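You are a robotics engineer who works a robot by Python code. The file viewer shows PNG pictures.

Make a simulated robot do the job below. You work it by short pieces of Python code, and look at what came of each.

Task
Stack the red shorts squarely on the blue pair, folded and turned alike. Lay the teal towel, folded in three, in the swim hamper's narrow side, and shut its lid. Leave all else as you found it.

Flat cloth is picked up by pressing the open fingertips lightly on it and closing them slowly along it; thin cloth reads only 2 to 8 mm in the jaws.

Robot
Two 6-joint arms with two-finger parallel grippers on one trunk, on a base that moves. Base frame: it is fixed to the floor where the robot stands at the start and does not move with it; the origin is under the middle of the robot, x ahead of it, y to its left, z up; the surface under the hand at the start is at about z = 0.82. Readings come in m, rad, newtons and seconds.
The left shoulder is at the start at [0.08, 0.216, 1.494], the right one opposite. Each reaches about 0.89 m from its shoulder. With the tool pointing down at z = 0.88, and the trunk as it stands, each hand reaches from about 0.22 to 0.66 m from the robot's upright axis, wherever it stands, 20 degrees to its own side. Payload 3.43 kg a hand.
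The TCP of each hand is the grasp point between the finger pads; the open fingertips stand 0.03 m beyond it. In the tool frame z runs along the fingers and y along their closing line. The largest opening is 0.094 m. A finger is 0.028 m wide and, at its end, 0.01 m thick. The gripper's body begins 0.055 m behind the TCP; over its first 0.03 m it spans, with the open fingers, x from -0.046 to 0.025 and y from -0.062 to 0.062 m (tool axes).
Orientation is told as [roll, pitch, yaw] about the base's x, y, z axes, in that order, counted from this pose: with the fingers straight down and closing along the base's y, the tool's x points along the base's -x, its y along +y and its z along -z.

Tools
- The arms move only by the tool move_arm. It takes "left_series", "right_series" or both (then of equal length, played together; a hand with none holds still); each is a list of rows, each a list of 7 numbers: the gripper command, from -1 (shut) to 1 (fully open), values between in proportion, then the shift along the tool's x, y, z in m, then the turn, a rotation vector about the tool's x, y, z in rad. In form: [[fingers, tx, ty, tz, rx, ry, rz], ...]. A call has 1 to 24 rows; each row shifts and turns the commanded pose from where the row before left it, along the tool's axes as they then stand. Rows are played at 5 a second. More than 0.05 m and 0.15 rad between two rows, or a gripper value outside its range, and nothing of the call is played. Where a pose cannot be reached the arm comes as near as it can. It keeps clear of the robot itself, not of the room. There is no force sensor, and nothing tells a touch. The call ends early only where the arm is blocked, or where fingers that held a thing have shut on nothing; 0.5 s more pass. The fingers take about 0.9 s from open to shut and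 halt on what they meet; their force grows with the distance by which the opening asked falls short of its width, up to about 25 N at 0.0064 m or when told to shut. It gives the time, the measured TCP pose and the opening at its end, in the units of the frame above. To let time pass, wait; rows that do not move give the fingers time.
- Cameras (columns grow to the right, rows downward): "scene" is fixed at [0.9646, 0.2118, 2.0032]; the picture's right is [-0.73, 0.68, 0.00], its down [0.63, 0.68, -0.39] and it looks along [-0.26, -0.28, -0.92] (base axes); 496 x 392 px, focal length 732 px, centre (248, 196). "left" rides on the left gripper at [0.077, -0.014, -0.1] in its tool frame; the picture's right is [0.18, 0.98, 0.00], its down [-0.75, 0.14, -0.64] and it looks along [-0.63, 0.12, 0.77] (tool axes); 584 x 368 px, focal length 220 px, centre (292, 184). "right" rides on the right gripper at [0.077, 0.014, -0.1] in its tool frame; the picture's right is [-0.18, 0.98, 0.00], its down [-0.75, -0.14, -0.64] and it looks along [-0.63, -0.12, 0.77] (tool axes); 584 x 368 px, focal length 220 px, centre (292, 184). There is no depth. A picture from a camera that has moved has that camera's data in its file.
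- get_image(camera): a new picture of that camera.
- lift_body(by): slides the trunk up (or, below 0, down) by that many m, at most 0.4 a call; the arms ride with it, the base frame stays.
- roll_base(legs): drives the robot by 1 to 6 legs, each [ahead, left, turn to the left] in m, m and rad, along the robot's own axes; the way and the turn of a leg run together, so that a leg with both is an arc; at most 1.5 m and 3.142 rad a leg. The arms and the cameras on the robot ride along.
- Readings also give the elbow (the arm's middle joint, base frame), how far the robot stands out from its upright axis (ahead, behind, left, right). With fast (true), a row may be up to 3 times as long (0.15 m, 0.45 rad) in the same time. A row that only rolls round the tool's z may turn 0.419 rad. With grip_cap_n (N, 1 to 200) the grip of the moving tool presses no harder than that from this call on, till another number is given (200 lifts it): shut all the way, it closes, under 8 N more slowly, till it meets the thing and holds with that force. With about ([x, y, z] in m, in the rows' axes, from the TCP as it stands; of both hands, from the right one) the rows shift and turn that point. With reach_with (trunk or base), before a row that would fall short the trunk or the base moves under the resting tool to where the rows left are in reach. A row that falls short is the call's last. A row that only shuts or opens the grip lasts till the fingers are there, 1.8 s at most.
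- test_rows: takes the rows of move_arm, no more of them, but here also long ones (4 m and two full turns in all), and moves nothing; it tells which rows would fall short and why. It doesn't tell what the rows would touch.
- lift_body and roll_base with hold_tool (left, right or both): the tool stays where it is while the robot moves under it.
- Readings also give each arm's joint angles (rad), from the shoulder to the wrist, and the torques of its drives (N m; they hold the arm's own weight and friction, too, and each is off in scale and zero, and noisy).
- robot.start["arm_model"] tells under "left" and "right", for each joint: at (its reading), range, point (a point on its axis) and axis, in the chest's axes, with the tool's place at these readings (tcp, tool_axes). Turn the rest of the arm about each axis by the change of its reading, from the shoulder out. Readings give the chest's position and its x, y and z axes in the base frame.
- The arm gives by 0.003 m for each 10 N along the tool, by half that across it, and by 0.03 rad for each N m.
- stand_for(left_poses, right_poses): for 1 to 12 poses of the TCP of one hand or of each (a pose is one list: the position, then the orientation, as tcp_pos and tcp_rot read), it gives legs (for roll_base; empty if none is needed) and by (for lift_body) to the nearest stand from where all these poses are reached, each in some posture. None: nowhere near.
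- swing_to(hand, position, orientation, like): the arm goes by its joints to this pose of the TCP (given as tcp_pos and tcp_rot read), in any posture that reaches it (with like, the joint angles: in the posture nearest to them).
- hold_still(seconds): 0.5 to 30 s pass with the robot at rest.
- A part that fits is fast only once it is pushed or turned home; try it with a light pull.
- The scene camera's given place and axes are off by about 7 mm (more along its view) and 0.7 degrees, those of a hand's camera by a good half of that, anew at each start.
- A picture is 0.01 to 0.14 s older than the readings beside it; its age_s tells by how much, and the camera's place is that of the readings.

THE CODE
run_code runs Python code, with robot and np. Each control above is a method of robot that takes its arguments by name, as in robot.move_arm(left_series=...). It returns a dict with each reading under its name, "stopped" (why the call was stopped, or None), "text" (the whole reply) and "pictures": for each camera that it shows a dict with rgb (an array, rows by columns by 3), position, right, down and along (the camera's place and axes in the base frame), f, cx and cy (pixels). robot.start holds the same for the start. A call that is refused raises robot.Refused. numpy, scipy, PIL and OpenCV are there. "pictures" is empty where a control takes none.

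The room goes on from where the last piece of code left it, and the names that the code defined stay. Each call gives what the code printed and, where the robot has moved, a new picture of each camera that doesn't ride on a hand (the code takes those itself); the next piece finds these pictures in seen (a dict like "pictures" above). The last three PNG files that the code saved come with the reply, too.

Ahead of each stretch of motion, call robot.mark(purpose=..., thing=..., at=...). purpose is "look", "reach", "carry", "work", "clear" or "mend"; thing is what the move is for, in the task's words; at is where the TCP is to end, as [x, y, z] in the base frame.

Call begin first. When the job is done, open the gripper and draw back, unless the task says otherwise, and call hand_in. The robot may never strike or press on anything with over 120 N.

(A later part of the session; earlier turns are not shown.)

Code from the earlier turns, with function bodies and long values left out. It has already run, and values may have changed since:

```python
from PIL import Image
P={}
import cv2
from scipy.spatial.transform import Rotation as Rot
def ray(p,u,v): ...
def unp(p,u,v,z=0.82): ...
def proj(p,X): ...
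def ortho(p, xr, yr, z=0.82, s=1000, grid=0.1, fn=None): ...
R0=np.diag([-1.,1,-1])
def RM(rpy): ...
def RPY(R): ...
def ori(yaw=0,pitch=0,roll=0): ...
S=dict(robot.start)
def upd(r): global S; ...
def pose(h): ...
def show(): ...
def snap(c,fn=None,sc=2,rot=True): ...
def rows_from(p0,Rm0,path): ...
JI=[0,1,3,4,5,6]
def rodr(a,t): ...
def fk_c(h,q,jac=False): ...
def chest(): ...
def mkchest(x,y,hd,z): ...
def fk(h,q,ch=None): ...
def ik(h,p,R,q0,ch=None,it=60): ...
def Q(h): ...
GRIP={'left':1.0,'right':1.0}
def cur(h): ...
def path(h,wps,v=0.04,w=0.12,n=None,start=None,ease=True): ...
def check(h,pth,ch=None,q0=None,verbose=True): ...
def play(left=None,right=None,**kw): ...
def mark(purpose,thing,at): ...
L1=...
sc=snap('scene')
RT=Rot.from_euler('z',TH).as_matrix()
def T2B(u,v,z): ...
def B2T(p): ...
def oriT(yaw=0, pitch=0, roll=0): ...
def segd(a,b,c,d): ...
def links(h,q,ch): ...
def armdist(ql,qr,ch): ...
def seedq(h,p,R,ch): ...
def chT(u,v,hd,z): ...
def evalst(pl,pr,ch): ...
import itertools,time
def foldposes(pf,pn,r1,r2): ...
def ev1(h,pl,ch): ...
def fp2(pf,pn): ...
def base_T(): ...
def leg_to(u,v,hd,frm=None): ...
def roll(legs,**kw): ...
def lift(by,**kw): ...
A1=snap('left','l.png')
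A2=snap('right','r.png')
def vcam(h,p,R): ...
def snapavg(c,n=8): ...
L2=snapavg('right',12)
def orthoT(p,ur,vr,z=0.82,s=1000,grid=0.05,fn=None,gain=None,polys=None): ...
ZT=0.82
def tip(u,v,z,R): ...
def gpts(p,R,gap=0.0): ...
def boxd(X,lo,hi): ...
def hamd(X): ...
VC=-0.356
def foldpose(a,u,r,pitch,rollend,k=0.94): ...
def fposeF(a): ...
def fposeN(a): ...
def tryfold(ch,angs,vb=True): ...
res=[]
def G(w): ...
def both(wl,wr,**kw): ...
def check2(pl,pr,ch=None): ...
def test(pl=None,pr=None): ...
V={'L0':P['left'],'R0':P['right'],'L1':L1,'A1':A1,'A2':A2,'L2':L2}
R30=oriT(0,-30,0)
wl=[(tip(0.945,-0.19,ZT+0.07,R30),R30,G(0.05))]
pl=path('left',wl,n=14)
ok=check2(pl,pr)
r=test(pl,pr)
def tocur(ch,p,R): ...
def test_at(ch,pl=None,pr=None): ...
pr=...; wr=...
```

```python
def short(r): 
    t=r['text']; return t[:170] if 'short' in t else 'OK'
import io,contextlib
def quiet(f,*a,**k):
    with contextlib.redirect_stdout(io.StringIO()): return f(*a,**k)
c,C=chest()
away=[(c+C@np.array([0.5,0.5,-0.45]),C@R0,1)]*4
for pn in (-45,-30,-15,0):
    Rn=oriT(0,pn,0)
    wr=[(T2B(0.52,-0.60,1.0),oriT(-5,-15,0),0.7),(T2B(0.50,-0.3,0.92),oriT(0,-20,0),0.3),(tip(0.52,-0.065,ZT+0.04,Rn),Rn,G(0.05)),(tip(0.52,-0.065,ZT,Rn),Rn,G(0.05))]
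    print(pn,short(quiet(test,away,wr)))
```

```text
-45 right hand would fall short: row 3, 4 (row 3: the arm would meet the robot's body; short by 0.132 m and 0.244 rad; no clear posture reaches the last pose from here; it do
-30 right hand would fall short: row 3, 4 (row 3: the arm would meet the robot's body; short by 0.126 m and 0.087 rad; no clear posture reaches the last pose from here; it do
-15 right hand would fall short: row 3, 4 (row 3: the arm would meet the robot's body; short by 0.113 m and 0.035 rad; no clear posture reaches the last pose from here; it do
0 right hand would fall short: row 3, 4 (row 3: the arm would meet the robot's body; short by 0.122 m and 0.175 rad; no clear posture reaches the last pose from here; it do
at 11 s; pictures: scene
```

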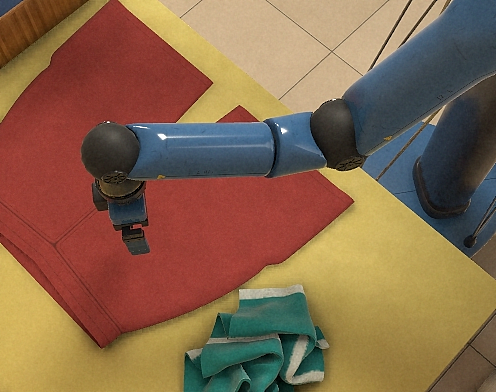

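```python
Mx=np.diag([1.,-1,1])
def mirror(p,R):
    c,C=chest(); return c+C@Mx@C.T@(p-c), C@Mx@C.T@R@Mx
import re
for pn in (-45,-30,0):
    Rn=oriT(0,pn,0)
    wr=[(tip(0.52,v,ZT+0.02,Rn),Rn,1) for v in np.arange(-0.4,0.05,0.02)]
    ml=[(*mirror(p,R),1) for p,R,g in wr]
    r=quiet(test,ml,None); print(pn,r['text'][:200])
    m=re.search(r'row (\d+)',r['text'])
    if m:
        i=int(m.group(1))-1; print(np.round(B2T(wr[i][0]),3),np.round(ik('left',*ml[i][:2],seedq('left',*ml[i][:2],chest()))[0],2))
```

```text
-45 left hand would fall short: row 11, 12, 13, 14, 15, 16, 17, 18, 19, 20, 21, 22, 23 (row 11: the arm would meet the robot's body; short by 0.005 m and 0.0 rad; no clear posture reaches the last pose fr
[ 0.499 -0.2    0.861] [-1.11 -0.26  0.    1.84 -0.43 -0.9   0.63]
-30 left hand would fall short: row 12, 13, 14, 15, 16, 17, 18, 19, 20, 21, 22, 23 (row 12: the arm would meet the robot's body; short by 0.014 m and 0.0 rad; no clear posture reaches the last pose from h
[ 0.505 -0.18   0.866] [-1.09 -0.12  0.    1.83 -0.24 -1.24  0.49]
0 left hand would fall short: row 13, 14, 15, 16, 17, 18, 19, 20, 21, 22, 23 (row 13: the arm would meet the robot's body; short by 0.007 m and 0.0 rad; no clear posture reaches the last pose from here;
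[ 0.52 -0.16  0.87] [-1.01  0.2   0.    1.56  0.   -1.76  0.38]
at 11 s; pictures: scene
```

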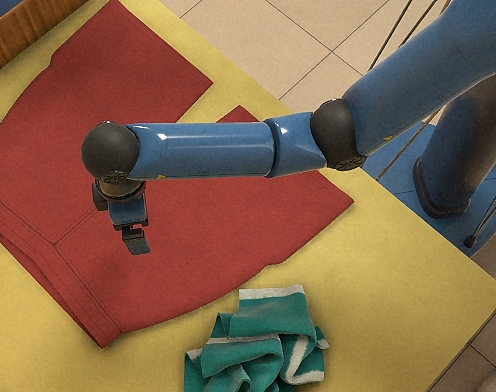

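```python
sc2=snap('scene')
Image.fromarray(sc2['rgb']).crop((300,0,496,300)).resize((196*4,1200),Image.BICUBIC).save('c.png')
def q1m(q): return q[0]+np.interp(q[1],[-0.3,0.2,0.8],[1.08,0.98,0.95])
def oriY(yaw,pitch,roll=0):
    # lean forward in the yawed direction (closing line stays level), then roll about table u
    return RT@Rot.from_euler('x',roll,degrees=True).as_matrix()@Rot.from_euler('z',yaw,degrees=True).as_matrix()@Rot.from_euler('y',pitch,degrees=True).as_matrix()@R0
t0=time.time();res=[]
for u,v,hd,z in itertools.product((0.14,0.2,0.26,0.3),np.arange(-0.25,0.06,0.05),(-45,-35,-25,-15,-5,5),(1.3,1.4,1.48)):
    if np.hypot(u-0.47,v-0.175)<0.35: continue
    ch=chT(u,v,hd,z)
    N=[]
    for pn in(-40,-25,-10):
        R=oriY(0,pn); r=ev1('right',[(tip(0.52,-0.065,ZT,R),R)],ch)
        if r and q1m(r[1][0])>0: N.append((pn,r))
    if not N: continue
    F=[]
    for yw,pf in((0,-30),(0,-42),(-25,-42)):
        R=oriY(yw,pf); r=ev1('left',[(tip(0.955,-0.19,ZT,R),R)],ch)
        if r: F.append(((yw,pf),r))
    for pf,f in F:
        for pn,n_ in N:
            res.append((round(min(f[0],n_[0]),2),round(armdist(f[1][0],n_[1][0],ch),3),round(q1m(n_[1][0]),2),*pf,pn,u,round(v,2),hd,z))
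print(time.time()-t0,len(res))
for r in sorted(res,key=lambda r:-min(r[0],r[1]*3,r[2]*2))[:25]: print([float(x) for x in r])
```

```text
6.547912359237671 39
[0.35, 0.085, 0.08, 0.0, -42.0, -40.0, 0.14, 0.05, -35.0, 1.3]
[0.56, 0.075, 0.08, -25.0, -42.0, -40.0, 0.14, 0.05, -35.0, 1.3]
[0.12, 0.126, 0.19, -25.0, -42.0, -40.0, 0.14, 0.05, -25.0, 1.3]
[0.12, 0.075, 0.23, -25.0, -42.0, -25.0, 0.14, 0.05, -25.0, 1.3]
[0.44, 0.039, 0.1, -25.0, -42.0, -25.0, 0.14, 0.05, -35.0, 1.3]
[0.15, 0.038, 0.07, 0.0, -42.0, -25.0, 0.2, -0.05, -5.0, 1.3]
[0.35, 0.037, 0.1, 0.0, -42.0, -25.0, 0.14, 0.05, -35.0, 1.3]
[0.2, 0.036, 0.08, 0.0, -42.0, -25.0, 0.14, -0.0, -25.0, 1.3]
[0.18, 0.036, 0.08, -25.0, -42.0, -10.0, 0.2, -0.05, -15.0, 1.4]
[0.41, 0.03, 0.08, -25.0, -42.0, -25.0, 0.14, -0.0, -25.0, 1.3]
[0.12, 0.029, 0.25, -25.0, -42.0, -10.0, 0.14, 0.05, -25.0, 1.3]
[0.31, 0.029, 0.07, -25.0, -42.0, -25.0, 0.2, -0.05, -5.0, 1.3]
[0.33, 0.026, 0.07, -25.0, -42.0, -25.0, 0.14, -0.05, -15.0, 1.3]
[0.24, 0.023, 0.04, -25.0, -42.0, -25.0, 0.2, -0.1, 5.0, 1.3]
[0.2, 0.091, 0.03, 0.0, -42.0, -40.0, 0.14, -0.0, -25.0, 1.3]
[0.51, 0.071, 0.03, -25.0, -42.0, -40.0, 0.14, -0.0, -25.0, 1.3]
[0.17, 0.007, 0.11, -25.0, -42.0, -10.0, 0.14, 0.05, -35.0, 1.3]
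[0.15, -0.008, 0.12, -25.0, -42.0, -10.0, 0.14, -0.0, -25.0, 1.3]
[0.08, -0.011, 0.19, -25.0, -42.0, -10.0, 0.2, -0.05, -5.0, 1.3]
[0.09, -0.013, 0.07, 0.0, -30.0, -10.0, 0.2, -0.05, -15.0, 1.3]
[0.17, -0.015, 0.11, 0.0, -42.0, -10.0, 0.14, 0.05, -35.0, 1.3]
[0.09, -0.015, 0.07, -25.0, -42.0, -10.0, 0.2, -0.05, -15.0, 1.3]
[-0.03, -0.016, 0.06, 0.0, -42.0, -10.0, 0.14, -0.15, -5.0, 1.3]
[0.07, -0.016, 0.07, 0.0, -30.0, -10.0, 0.2, -0.1, -5.0, 1.3]
[0.08, -0.016, 0.19, 0.0, -42.0, -10.0, 0.2, -0.05, -5.0, 1.3]
at 11 s; pictures: c.png
```

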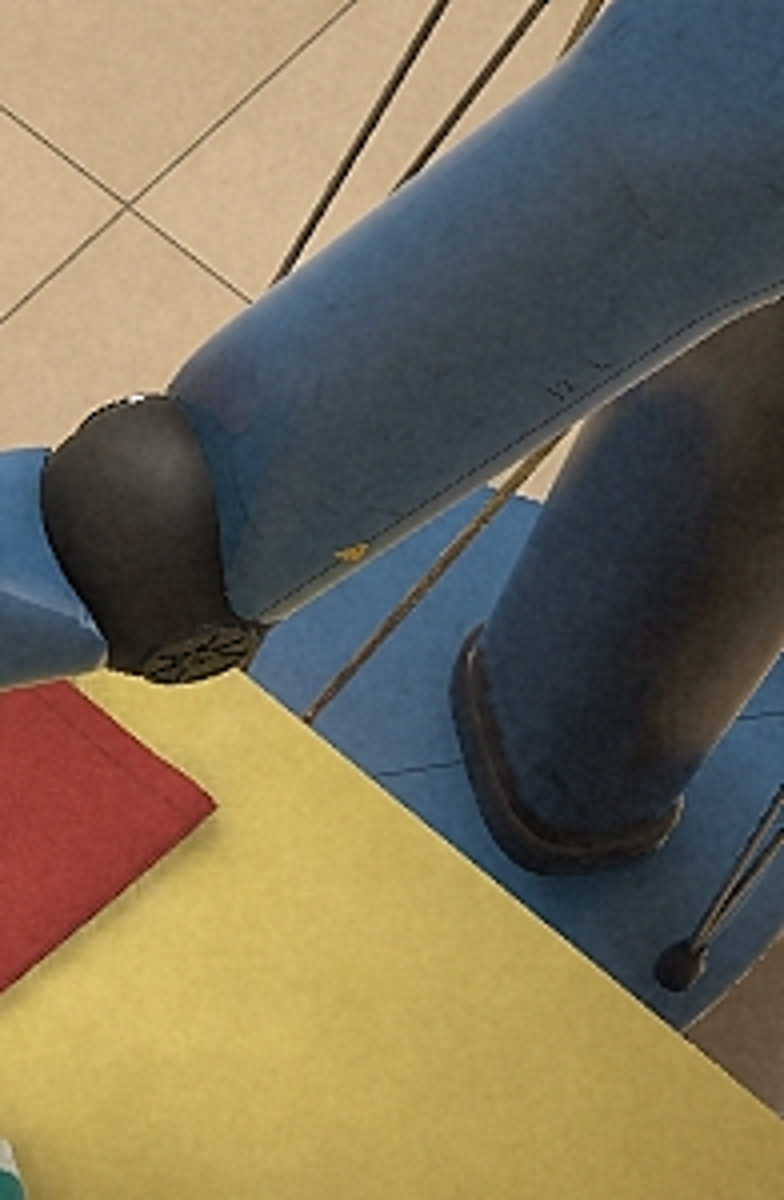

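```python
for z in (0.1,0.2,0.28): print(z,np.round(B2T(unp(sc2,471,257,z)),3),np.round(B2T(unp(sc2,496,228,z)),3))
def fposeF(a,yw=-15,pf=-38):
    t=a/180; R=oriY(np.interp(a,[0,180],[yw,5]),np.interp(a,[0,60,120,180],[pf,-48,-48,-35]),np.interp(a,[0,110,170,180],[0,0,25,25])); rr=0.141-0.012*t
    return tip(0.95,VC+rr*np.cos(np.radians(a)),ZT+0.004+0.012*t+0.94*rr*np.sin(np.radians(a)),R),R
def fposeN(a,yw=10,pn=-32):
    t=a/180; R=oriY(np.interp(a,[0,180],[yw,0]),np.interp(a,[0,60,180],[pn,-42,-38]),np.interp(a,[0,50,180],[0,20,18])); rr=0.266-0.012*t
    return tip(0.523,VC+rr*np.cos(np.radians(a)),ZT+0.004+0.012*t+0.94*rr*np.sin(np.radians(a)),R),R
def tryfold(ch,angs,vb=True):
    ql=qr=None;w=[9,9,0,9]
    for a in angs:
        F=fposeF(a);N=fposeN(a)
        ql,e,m=ik('left',*F,seedq('left',*F,ch) if ql is None else ql,ch,30)
        qr,e2,m2=ik('right',*N,seedq('right',*N,ch) if qr is None else qr,ch,30)
        d=armdist(ql,qr,ch); w=[min(w[0],m,m2,ql[3]-0.25),min(w[1],d),max(w[2],e,e2),min(w[3],q1m(qr))]
        if vb: print(a,'L',round(e,3),round(m,2),np.round(ql[JI],2),'R',round(e2,3),round(m2,2),np.round(qr[JI],2),'d',round(d,3),'ham',round(hamd(gpts(*N)),3),'q1',round(q1m(qr),2))
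        elif w[2]>1e-3: break
    return w
res=[]
for u,v,hd,z in itertools.product((0.11,0.14,0.17,0.2),(-0.08,-0.05,-0.02),(-30,-24,-18,-12,-6,0),(1.27,1.32,1.37)):
    w=tryfold(chT(u,v,hd,z),(0,30,60),False)
    if w[2]<1e-3: res.append((round(w[0],2),round(w[1],3),round(w[3],2),u,round(v,2),hd,z))
for r in sorted(res,key=lambda r:-min(r[0],r[1]*3,r[2]*2))[:15]: print([float(x) for x in r])
```

```text
0.1 [0.11  0.169 0.1  ] [-0.005  0.168  0.1  ]
0.2 [0.155 0.168 0.2  ] [0.046 0.167 0.2  ]
0.28 [0.192 0.168 0.28 ] [0.087 0.167 0.28 ]
[0.16, 0.034, 0.1, 0.11, -0.02, -30.0, 1.32]
[0.09, 0.048, 0.06, 0.17, -0.02, -30.0, 1.37]
[0.1, 0.027, 0.08, 0.14, -0.02, -30.0, 1.32]
[0.08, 0.054, 0.09, 0.14, -0.02, -30.0, 1.37]
[0.05, 0.026, 0.18, 0.11, -0.02, -24.0, 1.27]
[0.04, 0.013, 0.08, 0.14, -0.02, -30.0, 1.27]
[0.17, 0.012, 0.02, 0.11, -0.05, -30.0, 1.32]
[0.08, 0.011, 0.1, 0.11, -0.02, -30.0, 1.27]
[0.03, 0.064, 0.13, 0.17, -0.02, -24.0, 1.37]
[0.1, 0.008, 0.02, 0.11, -0.08, -24.0, 1.32]
[0.02, 0.042, 0.16, 0.14, -0.02, -24.0, 1.32]
[0.02, 0.042, 0.03, 0.17, -0.05, -24.0, 1.37]
[0.02, 0.048, 0.03, 0.2, -0.02, -30.0, 1.37]
[0.05, 0.005, 0.09, 0.11, -0.05, -24.0, 1.27]
[0.01, 0.021, 0.07, 0.14, -0.05, -24.0, 1.32]
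at 11 s; pictures: none, as the robot has not moved
```

```python
ST1=chT(0.13,0.0,-33,1.33)
tryfold(ST1,range(0,106,15))
print('test'); test_at(ST1,[fposeF(a) for a in (60,45,30,15,0,15,30,45,60,75)],[fposeN(a) for a in (60,45,30,15,0,15,30,45,60,75)])
res=[]
for u,v,hd in itertools.product((0.13,0.17,0.21,0.25),np.arange(-0.4,-0.1,0.04),(-55,-47,-40,-33,-26,-18)):
    w=tryfold(chT(u,v,hd,1.33),(180,155,130,105),False)
    if w[2]<1e-3: res.append((round(w[0],2),round(w[1],3),round(w[3],2),u,round(v,2),hd))
for r in sorted(res,key=lambda r:-min(r[0],r[1]*3,r[2]*2))[:10]: print([float(x) for x in r])
```

```text
0 L 0.0 0.6 [ 0.01  0.78  0.63 -0.26 -0.78  0.43] R 0.0 0.67 [-0.91 -0.03  1.9  -0.09 -1.31  0.16] d 0.073 ham 0.542 q1 0.11
15 L 0.0 0.78 [-0.01  0.73  0.82 -0.29 -0.89  0.46] R 0.0 0.48 [-0.84 -0.04  2.08  0.03 -1.42  0.14] d 0.048 ham 0.527 q1 0.19
30 L 0.0 0.86 [-0.04  0.73  0.89 -0.35 -0.94  0.52] R 0.0 0.33 [-0.7  -0.02  2.24  0.18 -1.54  0.11] d 0.039 ham 0.501 q1 0.32
45 L 0.0 0.86 [-0.09  0.76  0.89 -0.42 -0.97  0.6 ] R 0.0 0.23 [-0.51  0.03  2.33  0.37 -1.65  0.08] d 0.053 ham 0.464 q1 0.51
60 L 0.0 0.77 [-0.14  0.83  0.81 -0.51 -0.95  0.72] R 0.0 0.19 [-0.31  0.1   2.38  0.52 -1.75  0.05] d 0.077 ham 0.424 q1 0.69
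75 L 0.0 0.53 [-0.18  0.97  0.56 -0.6  -0.91  0.86] R 0.0 0.12 [-0.13  0.21  2.34  0.64 -1.89  0.  ] d 0.106 ham 0.376 q1 0.85
90 L 0.027 0.0 [-0.23  1.24  0.03 -0.76 -0.74  1.13] R 0.0 0.06 [ 0.04  0.31  2.24  0.74 -1.95 -0.08] d 0.139 ham 0.322 q1 1.01
105 L 0.068 0.0 [-0.27  1.25  0.03 -0.72 -0.77  1.14] R 0.0 0.05 [ 0.17  0.38  2.09  0.78 -1.95 -0.19] d 0.159 ham 0.264 q1 1.14
test
right hand would fall short: row 1, 2 (row 1: joint 5 at its end (1 is at the shoulder); short by 0.349 m and 0.611 rad; another posture of the arm reaches the last pose; with reach_with the robot looks for a place from which the rows are in reach)
[0.2, 0.072, 0.09, 0.17, -0.28, -55.0]
[0.18, 0.099, 0.21, 0.17, -0.24, -55.0]
[0.17, 0.091, 0.18, 0.17, -0.28, -47.0]
[0.25, 0.067, 0.08, 0.13, -0.28, -55.0]
[0.13, 0.08, 0.11, 0.21, -0.28, -55.0]
[0.13, 0.108, 0.24, 0.21, -0.24, -55.0]
[0.24, 0.059, 0.06, 0.13, -0.32, -47.0]
[0.11, 0.128, 0.36, 0.21, -0.2, -55.0]
[0.18, 0.063, 0.05, 0.17, -0.32, -47.0]
[0.1, 0.079, 0.14, 0.17, -0.32, -40.0]
at 11 s; pictures: scene
```

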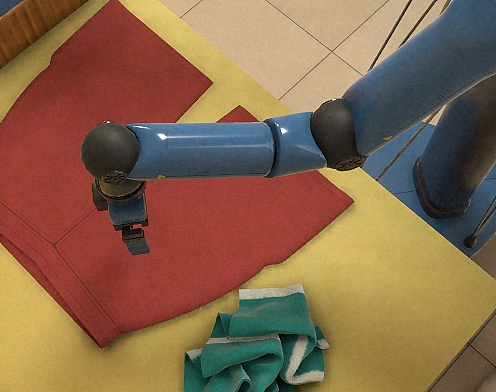

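```python
def FP(u,dv,h,yw,pt,rl=0): R=oriY(yw,pt,rl); return (tip(u,VC+dv,ZT+h,R),R,-1)
F1=[FP(0.95,0.141,0,-15,-38),FP(0.95,0.136,0.03,-15,-40),FP(0.95,0.118,0.065,-10,-44)]
N1=[FP(0.523,0.266,0,10,-32),FP(0.523,0.245,0.09,8,-36,8),FP(0.53,0.19,0.175,6,-40,16),FP(0.537,0.125,0.225,5,-42,20)]
F3=[FP(0.95,0.118-0.235,0.065,-10,-44),FP(0.95,-0.127,0.04,-3,-42,8),FP(0.95,-0.13,0.016,0,-38,18)]
N3=[FP(0.537,0.125-0.235,0.225,5,-42,20),FP(0.53,-0.19,0.165,3,-42,20),FP(0.523,-0.24,0.08,0,-40,20),FP(0.523,-0.254,0.016,0,-38,18)]
def rep(ch,Fs,Ns):
    for h,W in(('left',Fs),('right',Ns)):
        q=None
        for a in W:
            q,e,m=ik(h,a[0],a[1],seedq(h,a[0],a[1],ch) if q is None else q,ch); print(h,round(e,3),round(m,2),np.round(q[JI],2),'ham',round(hamd(gpts(*a[:2])),3),'low',round(gpts(*a[:2])[125:,2].min(),3))
rep(chT(0.14,0,-33,1.32),F1,N1); print(); rep(chT(0.14,-0.235,-33,1.32),F3,N3)
```

```text
left 0.0 0.72 [ 0.    0.72  0.76 -0.25 -0.85  0.42] ham 0.443 low 0.839
left 0.0 0.86 [-0.01  0.68  0.9  -0.26 -0.93  0.41] ham 0.439 low 0.868
left 0.0 0.92 [-0.07  0.7   0.95 -0.39 -0.97  0.57] ham 0.419 low 0.895
right 0.0 0.63 [-0.92 -0.05  1.94 -0.09 -1.33  0.17] ham 0.542 low 0.842
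right 0.0 0.37 [-0.8  -0.06  2.19  0.06 -1.48  0.14] ham 0.517 low 0.926
right 0.0 0.21 [-0.55  0.02  2.36  0.3  -1.66  0.11] ham 0.471 low 0.999
right 0.0 0.18 [-0.31  0.14  2.38  0.51 -1.8   0.09] ham 0.421 low 1.041

left 0.0 0.92 [-0.07  0.7   0.95 -0.39 -0.97  0.57] ham 0.187 low 0.895
left 0.0 0.39 [-0.13  0.94  0.43 -0.66 -0.92  0.89] ham 0.147 low 0.87
left 0.059 0.39 [-0.17  0.93  0.43 -0.67 -1.1   0.84] ham 0.099 low 0.847
right 0.0 0.18 [-0.31  0.14  2.38  0.51 -1.8   0.09] ham 0.213 low 1.041
right 0.0 0.31 [-0.08  0.07  2.23  0.61 -1.7  -0.14] ham 0.118 low 0.983
right 0.0 0.45 [ 0.04  0.02  2.02  0.62 -1.56 -0.33] ham 0.036 low 0.905
right 0.0 0.57 [ 0.05  0.01  1.85  0.6  -1.44 -0.47] ham 0.004 low 0.847
at 11 s; pictures: none, as the robot has not moved
```

```python
mark('reach','red shorts',F1[0][0]+[0,0,0.05])
roll([leg_to(0.138,-0.003,-33)])
show()
RF=F1[0][1];RN=N1[0][1]
wl=[(tip(0.935,-0.185,ZT+0.13,RF),RF,G(0.05))]
wr=[(T2B(0.52,-0.50,1.04),oriY(0,-20),0.7),(T2B(0.50,-0.28,1.0),oriY(5,-30),0.3),(tip(0.51,-0.068,ZT+0.13,RN),RN,G(0.05))]
pr=path('right',wr,v=0.043); pl=path('left',wl,n=12)
ok=check2(pl,pr); r=test(pl,pr)
if ok and 'short' not in r['text']:
    play(pl,pr); lift(-0.08); show()
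    V['A4']=snapavg('left',4);V['A5']=snapavg('right',4)
    for k,f in(('A4','l.png'),('A5','r.png')): Image.fromarray(V[k]['rgb'][::-1,::-1]).resize((1168,736),Image.LANCZOS).save(f)
```

```text
base T [ 1.3200e-01 -4.0000e-03 -3.2937e+01] None
left [ 0.772  -0.0818  0.9702] [ -0.1   0.  -29.7] gap 0.0941 q [ 0.04  0.5   0.    1.42  0.   -1.92 -0.04] elb [0.496, 0.06, 1.101]
right [ 0.5944 -0.6674  1.0704] [0.  0.1 1.1] gap 0.0941 q [ 0.22  1.21  0.    0.38 -0.   -1.59 -0.75] elb [0.359, -0.455, 1.306]
t 12.7 base [0.1318, 0.0032, -0.519] chest [0.1346, 0.0085, 1.3998] stopped None
left n 12 min margin (np.float64(0.12), 0) bad [] qend [ 0.03  0.6   0.    1.12 -0.19 -1.09  0.31]
right n 16 min margin (np.float64(0.09), 3) bad [] qend [-0.99 -0.01  0.    2.06 -0.13 -1.5   0.22]
arm dist 0.02 hamper 0.101
every row is in reach
left err mm [ 0.  -0.9  0.2] deg [ 0.1 -0.  -0.3] gap 0.0488
right err mm [-0.  -0.8  0.2] deg [-0.   0.1  0.1] gap 0.0502
chest [0.1354, 0.0066, 1.32] None
left [ 0.9266 -0.1295  0.8941] [  0.1 -38.1 -12.2] gap 0.0488 q [ 0.04  0.6   0.    1.13 -0.19 -1.09  0.3 ] elb [0.52, 0.045, 1.042]
right [ 0.4975 -0.0434  0.8961] [  0.  -32.   13.3] gap 0.0502 q [-1.   -0.01  0.    2.06 -0.13 -1.5   0.22] elb [0.126, -0.206, 0.957]
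t 18.7 base [0.1326, 0.0063, -0.518] chest [0.1354, 0.0066, 1.32] stopped None
at 19 s; pictures: scene, l.png, r.png
```

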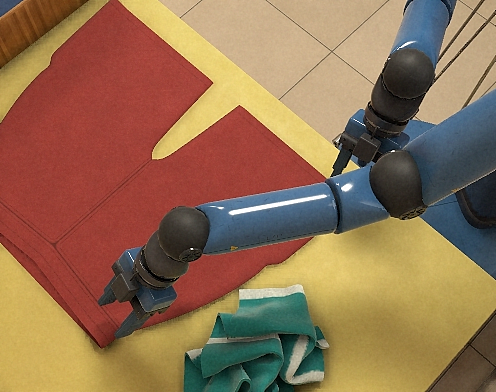

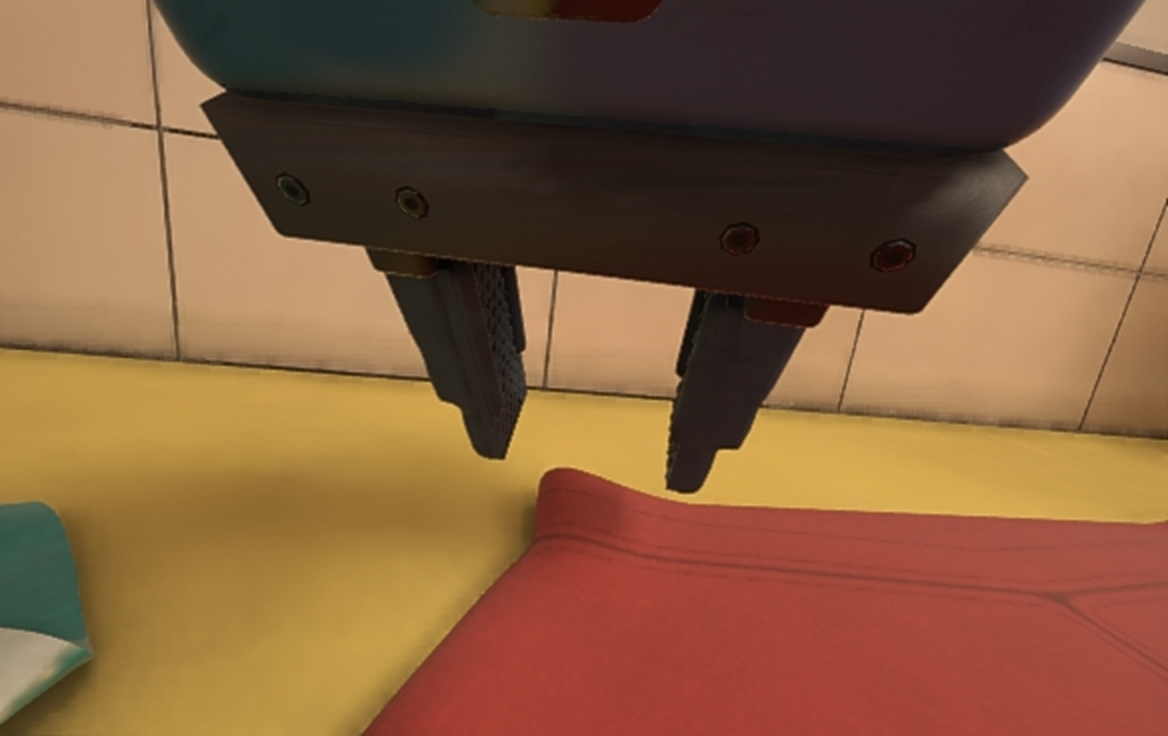

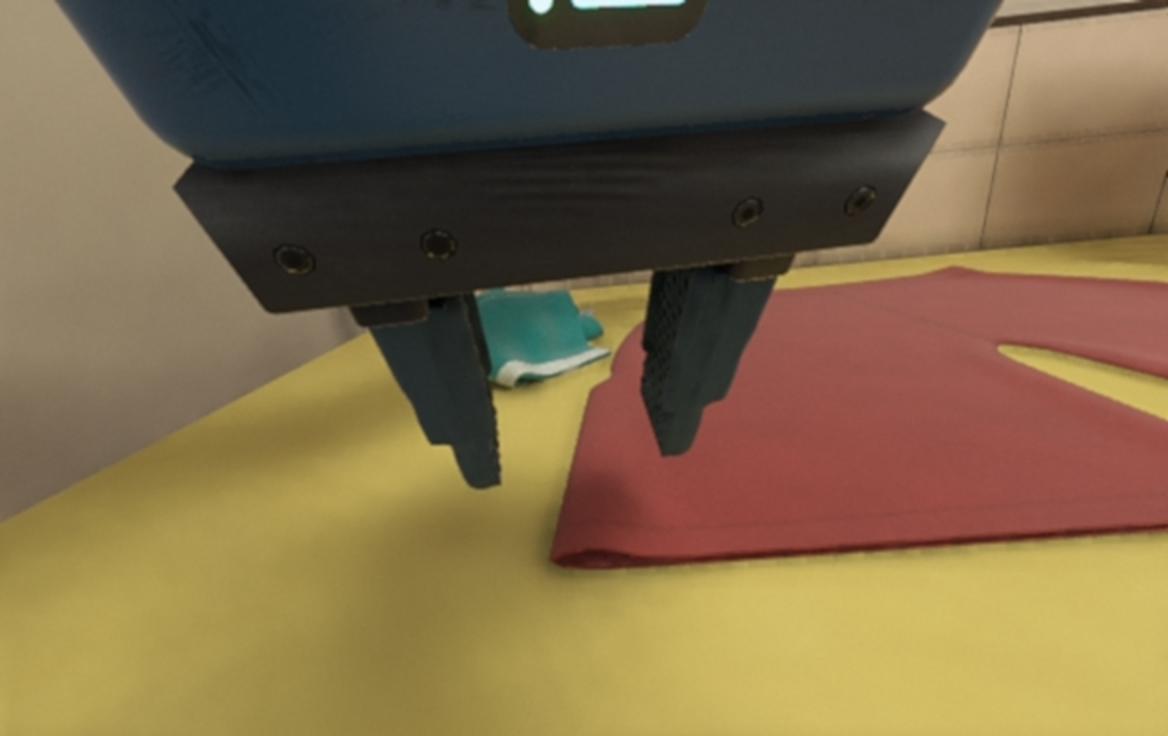

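```python
V['S0']=snap('scene'); V['S0']=dict(V['S0'],rgb=sc['rgb'])
def r2(x,y): return (584-x/2,368-y/2)
def tri(obs):
    A=np.zeros((3,3));b=np.zeros(3)
    for p,uv in obs:
        d=ray(p,*uv);M=np.eye(3)-np.outer(d,d);w=1/np.linalg.norm(np.array(p['position'])-[0.7,-0.3,0.82])**0;A+=w*M;b+=w*M@p['position']
    return np.linalg.solve(A,b)
def crops(items,fn,R=14,Z=7):
    ims=[]
    for k,(u,v) in items:
        im=V[k]['rgb']; M=np.array([[Z,0,R*Z-Z*(u-.5)-.5],[0,Z,R*Z-Z*(v-.5)-.5]],np.float32)
        c=cv2.warpAffine(im,M,(2*R*Z,2*R*Z),flags=cv2.INTER_CUBIC)
        cv2.drawMarker(c,(R*Z,R*Z),(0,255,255),cv2.MARKER_CROSS,10,1); cv2.putText(c,k,(3,14),0,0.45,(255,255,255),1); ims.append(c)
    while len(ims)%6: ims.append(ims[0]*0)
    Image.fromarray(np.vstack([np.hstack(ims[i:i+6]) for i in range(0,len(ims),6)])).save(fn)
OBS={'hemL':[('S0',(354,201)),('R0',(429,95)),('A5',r2(552,563))],
'crotch':[('S0',(153,159)),('R0',(254,223.5)),('A1',r2(836,696)),('A5',r2(998,347))],
'wbC':[('S0',(55,245)),('A1',r2(650,414)),('A4',r2(1065,598)),('L2',r2(65,362))],
'hemLi':[('S0',(240,105)),('R0',(232,140.5))],
'hemRi':[('S0',(213,83)),('R0',(190.5,151))],
'twl':[('S0',(239.5,289)),('L0',(108.5,138)),('A5',r2(610,352))],
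'notchL':[('S0',(267,265)),('L0',(96,101)),('A5',r2(610,378))],
'waistR':[('A1',r2(773,308)),('A5',r2(950,266))],
}
for n,o in OBS.items():
    X=tri([(V[k],uv) for k,uv in o]); print(n,np.round(B2T(X),4),[(k,np.round(B2T(unp(V[k],*uv,0.823))[:2],3).tolist()) for k,uv in o])
crops([x for o in OBS.values() for x in o],'c.png')
Image.fromarray(V['A3']['rgb'][::-1,::-1]).resize((1168,736),Image.LANCZOS).save('l.png')
```

```text
hemL [ 0.5012 -0.0491  0.8249] [('S0', [0.498, -0.045]), ('R0', [0.504, -0.05]), ('A5', [0.504, -0.052])]
crotch [ 0.6882 -0.3624  0.8258] [('S0', [0.685, -0.356]), ('R0', [0.695, -0.366]), ('A1', [0.689, -0.371]), ('A5', [0.688, -0.362])]
wbC [ 0.9141 -0.3659  0.8282] [('S0', [0.912, -0.358]), ('A1', [0.919, -0.375]), ('A4', [0.917, -0.375]), ('L2', [0.927, -0.359])]
hemLi [ 0.5002 -0.3233  0.8298] [('S0', [0.498, -0.321]), ('R0', [0.504, -0.331])]
hemRi [ 0.5014 -0.391   0.8319] [('S0', [0.5, -0.39]), ('R0', [0.506, -0.402])]
twl [ 0.7488 -0.082   0.8286] [('S0', [0.75, -0.079]), ('L0', [0.753, -0.093]), ('A5', [0.762, -0.082])]
notchL [ 0.687  -0.0785  0.8266] [('S0', [0.688, -0.074]), ('L0', [0.689, -0.087]), ('A5', [0.693, -0.08])]
waistR [ 0.9743 -0.5487  0.8386] [('A1', [0.984, -0.576]), ('A5', [1.047, -0.595])]
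at 19 s; pictures: c.png, l.png
```

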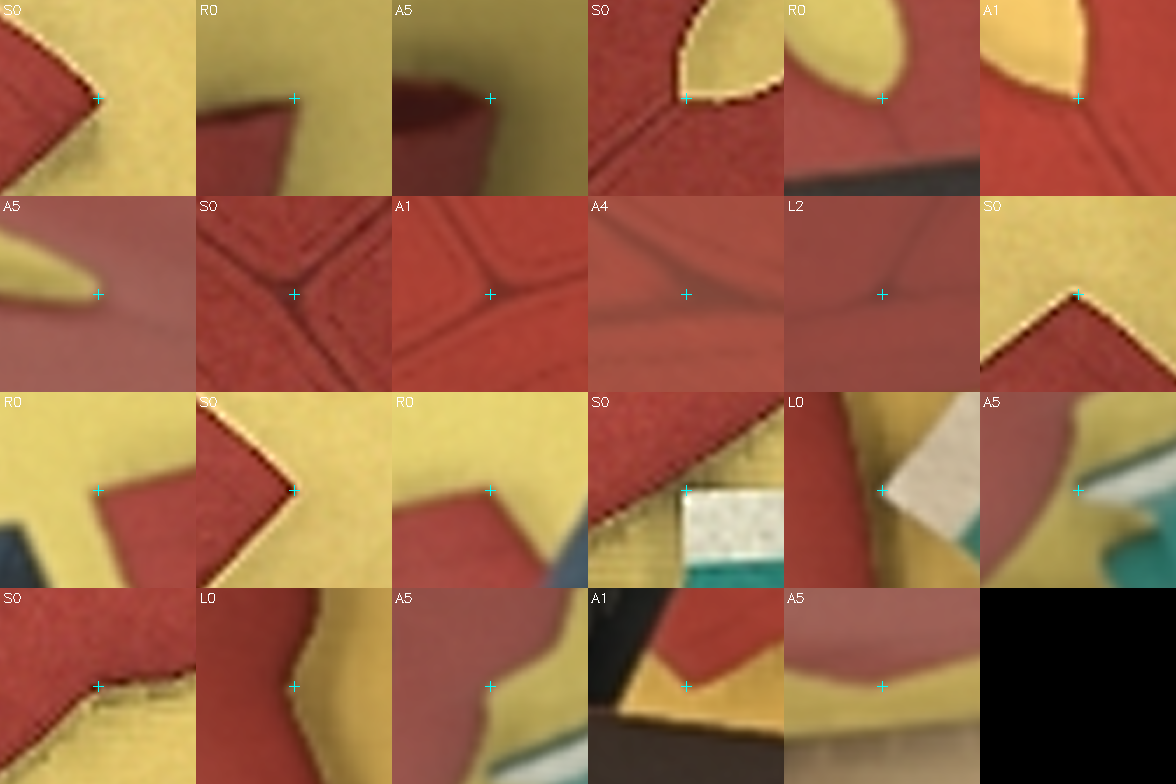

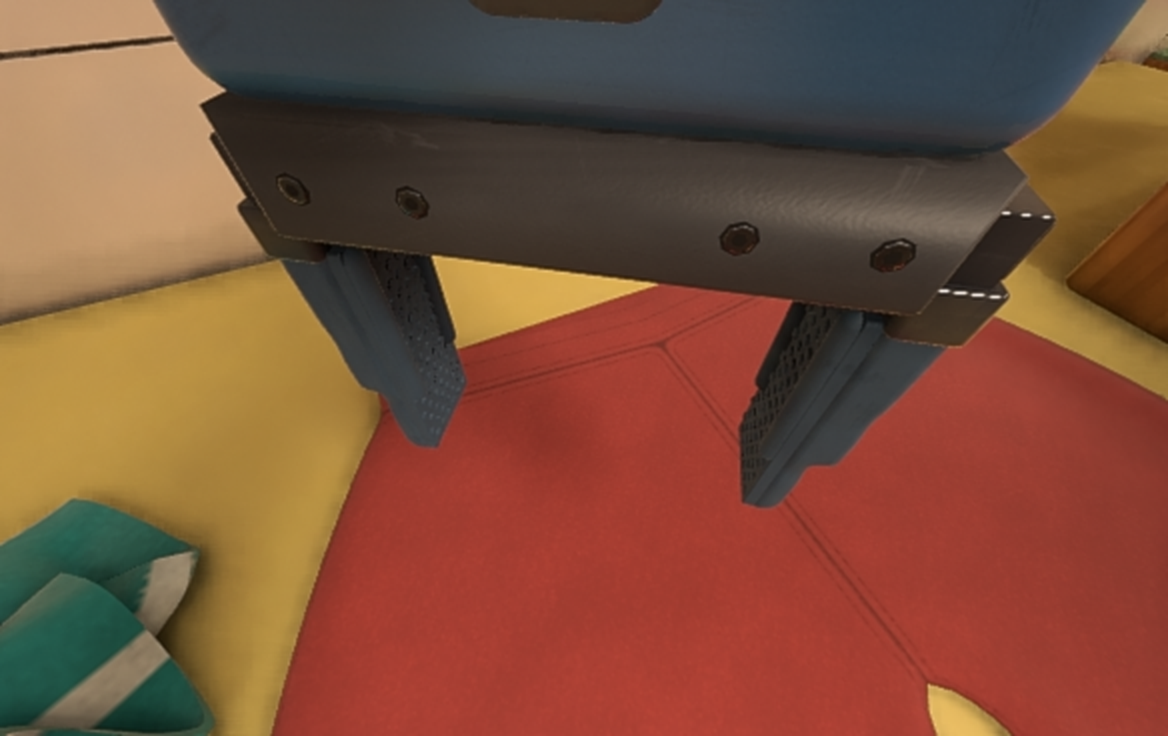

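```python
from scipy.optimize import least_squares
OBS['hemL']=[('S0',(354.5,201.5)),('R0',(429.7,95.2)),('A5',(308.7,87.2))]
OBS['crotch']=[('S0',(152.3,159)),('R0',(254,223.7)),('A1',(166.5,20)),('A5',(85.3,195)),('A3',r2(928,683))]
OBS['wbC']=[('S0',(54.6,244.2)),('A1',(259.5,160.8)),('A4',(51,68.3)),('L2',(551.8,187)),('A3',r2(663,345))]
OBS['hemLi']=[('S0',(240,104.7)),('R0',(231,141))]
OBS['twl']=[('S0',(239.2,289)),('L0',(108.5,138)),('A5',(278.8,192.3))]
OBS['notchL']=[('S0',(266.5,265)),('L0',(95.6,100.5))]
OBS['hamFLt']=[('L1',r2(772,733))]
del OBS['hamFLt']
# hamper corners
OBS['hamBLb']=[('A1',r2(990,357)),('A3',r2(1068,284)),('L1',r2(435,678))]
OBS['hamBLt']=[('A1',r2(1076,277)),('L1',r2(418,603))]
OBS['hamFRt']=[('L1',r2(798,419)),('A2',r2(458,512))]
OBS['hamBRt']=[('L1',r2(625,406)),('A2',r2(205,545)),('L2',r2(945,177))]
OBS['blueWR']=[('L1',r2(561,553)),('L2',r2(639,329))]
OBS['blueFR']=[('L1',r2(756,557)),('L2',r2(878,567))]
OBS['tabFR']=[('L1',r2(820,443)),('A2',r2(501,519))]
camof={'S0':'scene','L0':'left','A1':'left','A3':'left','A4':'left','R0':'right','L1':'right','A2':'right','L2':'right','A5':'right'}
CO={c:np.zeros(6) for c in('scene','left','right')}
def corr(p,c,x=None):
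    x=CO[c] if x is None else x
    M=np.array([p['right'],p['down'],p['along']]).T; M2=M@Rot.from_rotvec(x[3:]).as_matrix()
    q=dict(p); q.update(position=np.array(p['position'])+M@x[:3],right=M2[:,0],down=M2[:,1],along=M2[:,2]); return q
FT={'left':[(0.047,r2(440,446)),(-0.047,r2(745,502)),(0.0244,r2(506,457)),(-0.0244,r2(667,490))],'right':[(0.047,r2(428,497)),(-0.047,r2(724,444)),(0.0251,r2(501,485)),(-0.0251,r2(662,455))]}
names=list(OBS)
def res(x):
    cs=dict(scene=x[0:6],left=x[6:12],right=x[12:18]); r=[]
    for i,n in enumerate(names):
        X=x[20+3*i:23+3*i]
        for k,uv in OBS[n]: r+=list((proj(corr(V[k],camof[k],cs[camof[k]]),X)[0]-uv)/0.8)
    for h in FT:
        pc=corr(vcam(h,np.zeros(3),np.eye(3)),h,cs[h])
        for y,uv in FT[h]: r+=list((proj(pc,[x[18],y,0.03+x[19]])[0]-uv)/1.5)
    r+=list(x[0:3]/0.006)+list(x[3:6]/0.008)+list(x[6:9]/0.003)+list(x[9:12]/0.005)+list(x[12:15]/0.003)+list(x[15:18]/0.005)+[(x[18]-0.005)/0.005,x[19]/0.001]
    return np.array(r)
x0=np.r_[np.zeros(18),0.005,0,np.concatenate([tri([(V[k],uv) for k,uv in OBS[n]]) for n in names])]
s=least_squares(res,x0,loss='soft_l1',x_scale=0.01);x=s.x
CO=dict(scene=x[0:6],left=x[6:12],right=x[12:18])
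for c in CO: print(c,np.round(CO[c][:3]*1000,1),np.round(np.degrees(CO[c][3:]),2))
print(x[18:20],np.round(res(x),1))
for i,n in enumerate(names): print(n,np.round(B2T(x[20+3*i:23+3*i]),4))
```

```text
scene [-1.6  0.5 -4.5] [ 0.23 -0.42 -0.54]
left [ 3.5 -1.9  4.3] [ 0.07  0.02 -0.48]
right [-2.9 -1.7  0.8] [ 0.21 -0.35 -0.06]
[ 0.0163438 -0.0006508] [ 0.  -0.2 -0.1  0.1  0.1 -0.   0.2  0.3  0.4 -0.7 -0.5  0.3  0.2  0.2
 -0.1  0.1  0.  -0.  -0.2 -0.3  0.2 -0.   0.2 -0.  -0.5  0.2 -0.3 -0.3
  0.3 -0.1 -0.3 -0.6  0.5 -0.2  0.1  0.4 -0.2 -0.1 -0.1  0.   0.   0.3
 -0.2 -0.1  2.7 -0.1 -1.9  0.4  0.4 -0.1 -0.3 -0.2  0.2  0.4  0.   0.5
 -0.3 -0.5 -0.2 -0.4  0.2  0.3  3.7 -0.1 -0.1 -1.7 -0.9  0.2  0.1  0.2
 -0.  -0.2 -0.2 -0.   0.   0.1  0.   0.  -0.  -0.   0.3 -0.3  0.5 -0.
 -0.6 -0.8  0.5  0.7 -0.5  0.4 -0.2 -0.3 -0.6  0.6  0.6 -0.3 -0.3  0.1
 -0.7  0.5 -0.9 -1.2  1.2 -0.6  1.4  0.2  0.1 -1.7 -1.  -0.6  0.3  0.7
 -1.2 -0.2  2.3 -0.7]
hemL [ 0.5003 -0.0555  0.8238]
crotch [ 0.6915 -0.3702  0.8196]
wbC [ 0.9189 -0.3696  0.8223]
hemLi [ 0.5014 -0.3373  0.8204]
hemRi [ 0.503  -0.4075  0.8192]
twl [ 0.7537 -0.0879  0.8223]
notchL [ 0.691  -0.0853  0.8189]
waistR [ 0.9804 -0.5554  0.8312]
hamBLb [ 0.8344 -0.721   0.8225]
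hamBLt [ 0.8354 -0.7245  0.9238]
hamFRt [ 0.4864 -1.3377  0.922 ]
hamBRt [ 0.8651 -1.3551  0.9113]
blueWR [ 0.7974 -0.9494  0.8304]
blueFR [ 0.5224 -1.0221  0.8445]
tabFR [ 0.4474 -1.4534  0.8235]
at 19 s; pictures: none, as the robot has not moved
```

```python
def C_(k): return corr(V[k],camof[k])
print(np.round(B2T(tri([(C_('S0'),(122,333)),(C_('A4'),r2(536,538)),(C_('A1'),r2(423,478))])),4))
print(np.round(B2T(tri([(C_('S0'),(102,348)),(C_('A4'),r2(541,482))])),4))
for n,uv in dict(hemL=(354.5,201.5),hemR=(116,-2),waistL=(102,348),wbL=(122,333),notchR=(51,64),hipR=(0,122)).items(): print(n,np.round(B2T(unp(C_('S0'),*uv,0.823)),3))
orthoT(C_('S0'),(0.42,1.05),(-0.8,0.2),z=0.823,s=1100,fn='o1.png')
```

```text
[ 0.9399 -0.1708  0.8266]
[ 0.9787 -0.1746  0.828 ]
hemL [ 0.5   -0.055  0.823]
hemR [ 0.503 -0.682  0.823]
waistL [ 0.979 -0.177  0.823]
wbL [ 0.94  -0.172  0.823]
notchR [ 0.692 -0.655  0.823]
hipR [ 0.837 -0.625  0.823]
at 19 s; pictures: o1.png
```

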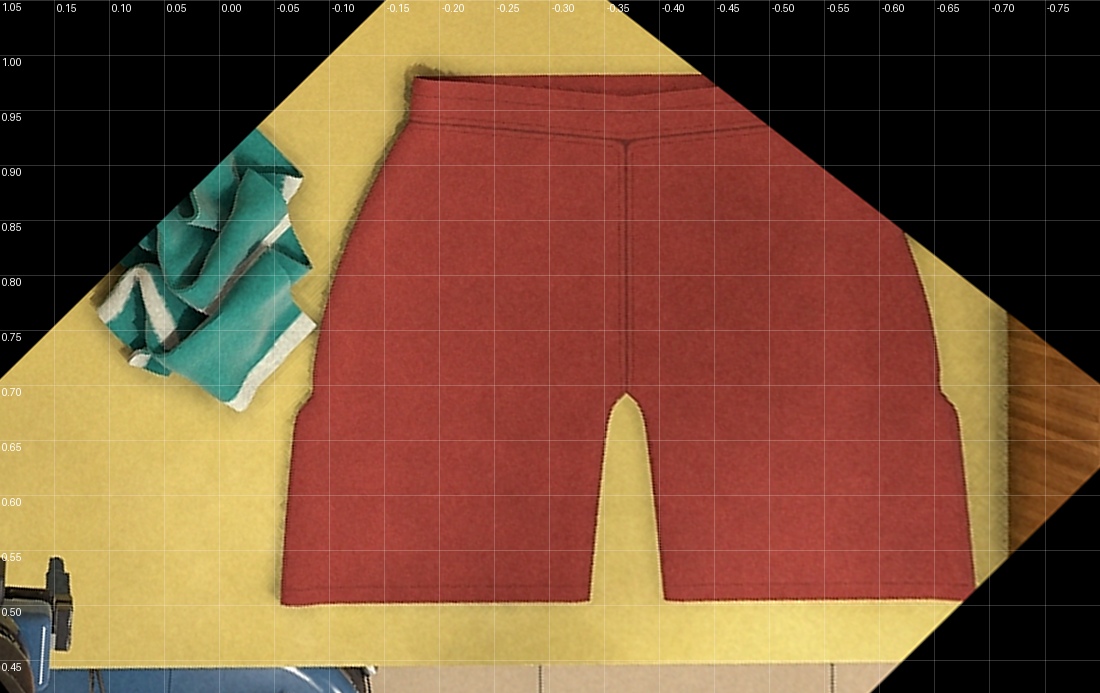

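```python
VC=-0.368
def tipT(h):
    p,R=pose(h); return np.round(B2T(p+0.03*R[:,2]),4)
def fz(h):
    # force estimate on the tool from the torques, less a reference
    return np.array(S[h+'_joint torques'])
def info():
    for h in('left','right'): print(h,'tip',tipT(h),'gap',S[h+'_finger_gap'],'tq',S[h+'_joint torques'])
def views(l='l.png',r='r.png',n=2):
    out=[]
    for h,f in(('left',l),('right',r)):
        p=snapavg(h,n); out.append(corr(p,h))
        if f: Image.fromarray(p['rgb'][::-1,::-1]).resize((1168,736),Image.LANCZOS).save(f)
    return out
uF,vF,uN,vN=0.964,-0.195,0.534,-0.078
pl,pr=both([(tip(uF,vF,0.85,RF),RF,None),(tip(uF,vF,0.828,RF),RF,None)],[(tip(uN,vN,0.85,RN),RN,None),(tip(uN,vN,0.828,RN),RN,None)],v=0.015)
check2(pl,pr)
mark('reach','red shorts',pr[-1][0])
play(pl,pr); info(); _=views()
```

```text
left n 5 min margin (np.float64(0.72), 4) bad [] qend [ 0.05  0.73  0.    0.75 -0.22 -0.85  0.35]
right n 5 min margin (np.float64(0.52), 0) bad [] qend [-0.94  0.    0.    1.9  -0.1  -1.36  0.19]
arm dist 0.024 hamper 0.465
left err mm [-0.4  0.   3.3] deg [-0.1 -0.3  0.2] gap 0.0488
right err mm [-0.2  0.2  1.4] deg [-0.  -0.2  0.1] gap 0.0502
left tip [ 0.9637 -0.1949  0.8313] gap 0.0488 tq [0.47, 19.93, -0.38, 5.79, 0.15, 0.02, -0.19]
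right tip [ 0.5339 -0.0778  0.8294] gap 0.0502 tq [-1.63, 7.84, 0.01, 6.61, 0.27, 0.18, 0.14]
at 20 s; pictures: scene, l.png, r.png
```

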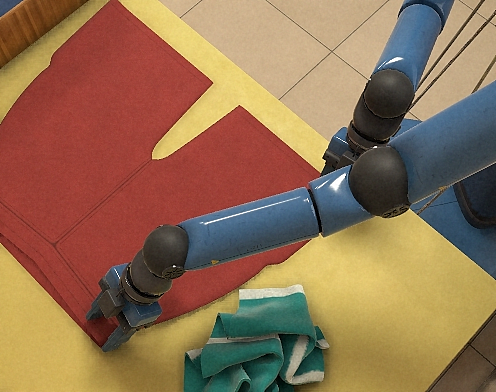

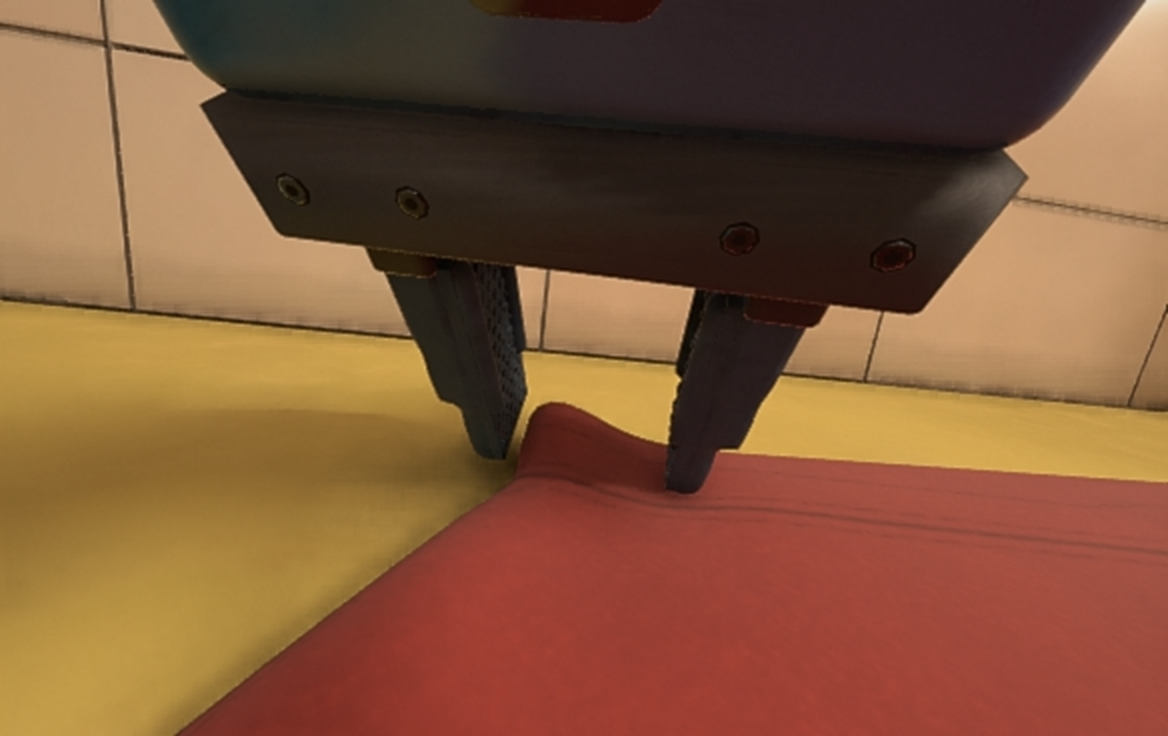

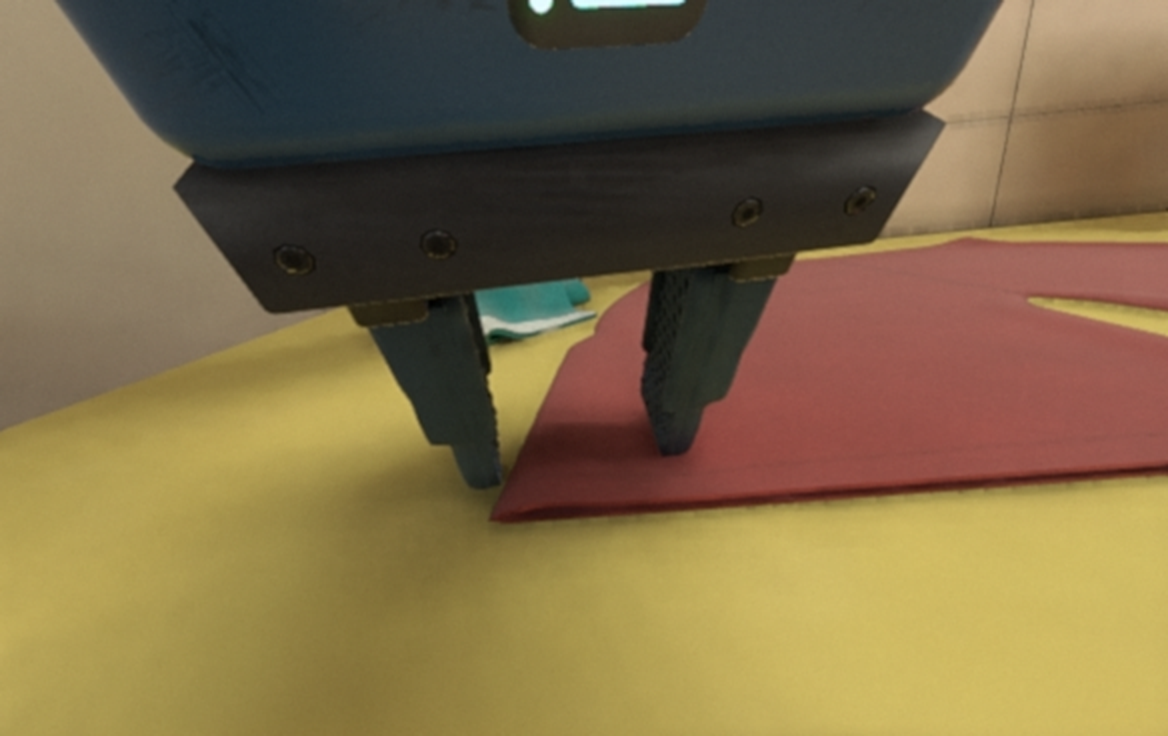

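```python
def closing(h,n=8,to=-1,dp=(0,0,0),hold=2):
    p,R=cur(h); g0=GRIP[h]
    return [(p+np.array(dp)*(i+1)/n,R,g0+(to-g0)*(i+1)/n) for i in range(n)]+[(p+np.array(dp),R,to)]*hold
mark('reach','red shorts',cur('right')[0])
play(closing('left',dp=(0,0,0.0005)),closing('right',dp=(0,0,-0.001))); info(); _=views()
```

```text
left err mm [-0.6  0.2  4.1] deg [-0.1 -0.6  0.1] gap 0.0033
right err mm [-0.  -0.   2.6] deg [-0.  -0.6 -0.3] gap 0.0043
left tip [ 0.9637 -0.1948  0.8328] gap 0.0033 tq [0.27, 18.59, -0.73, 4.83, 0.25, -0.05, -0.22]
right tip [ 0.5342 -0.0781  0.8297] gap 0.0043 tq [-1.26, 6.36, 0.05, 5.55, 0.38, -0.58, 0.15]
at 26 s; pictures: scene, l.png, r.png
```

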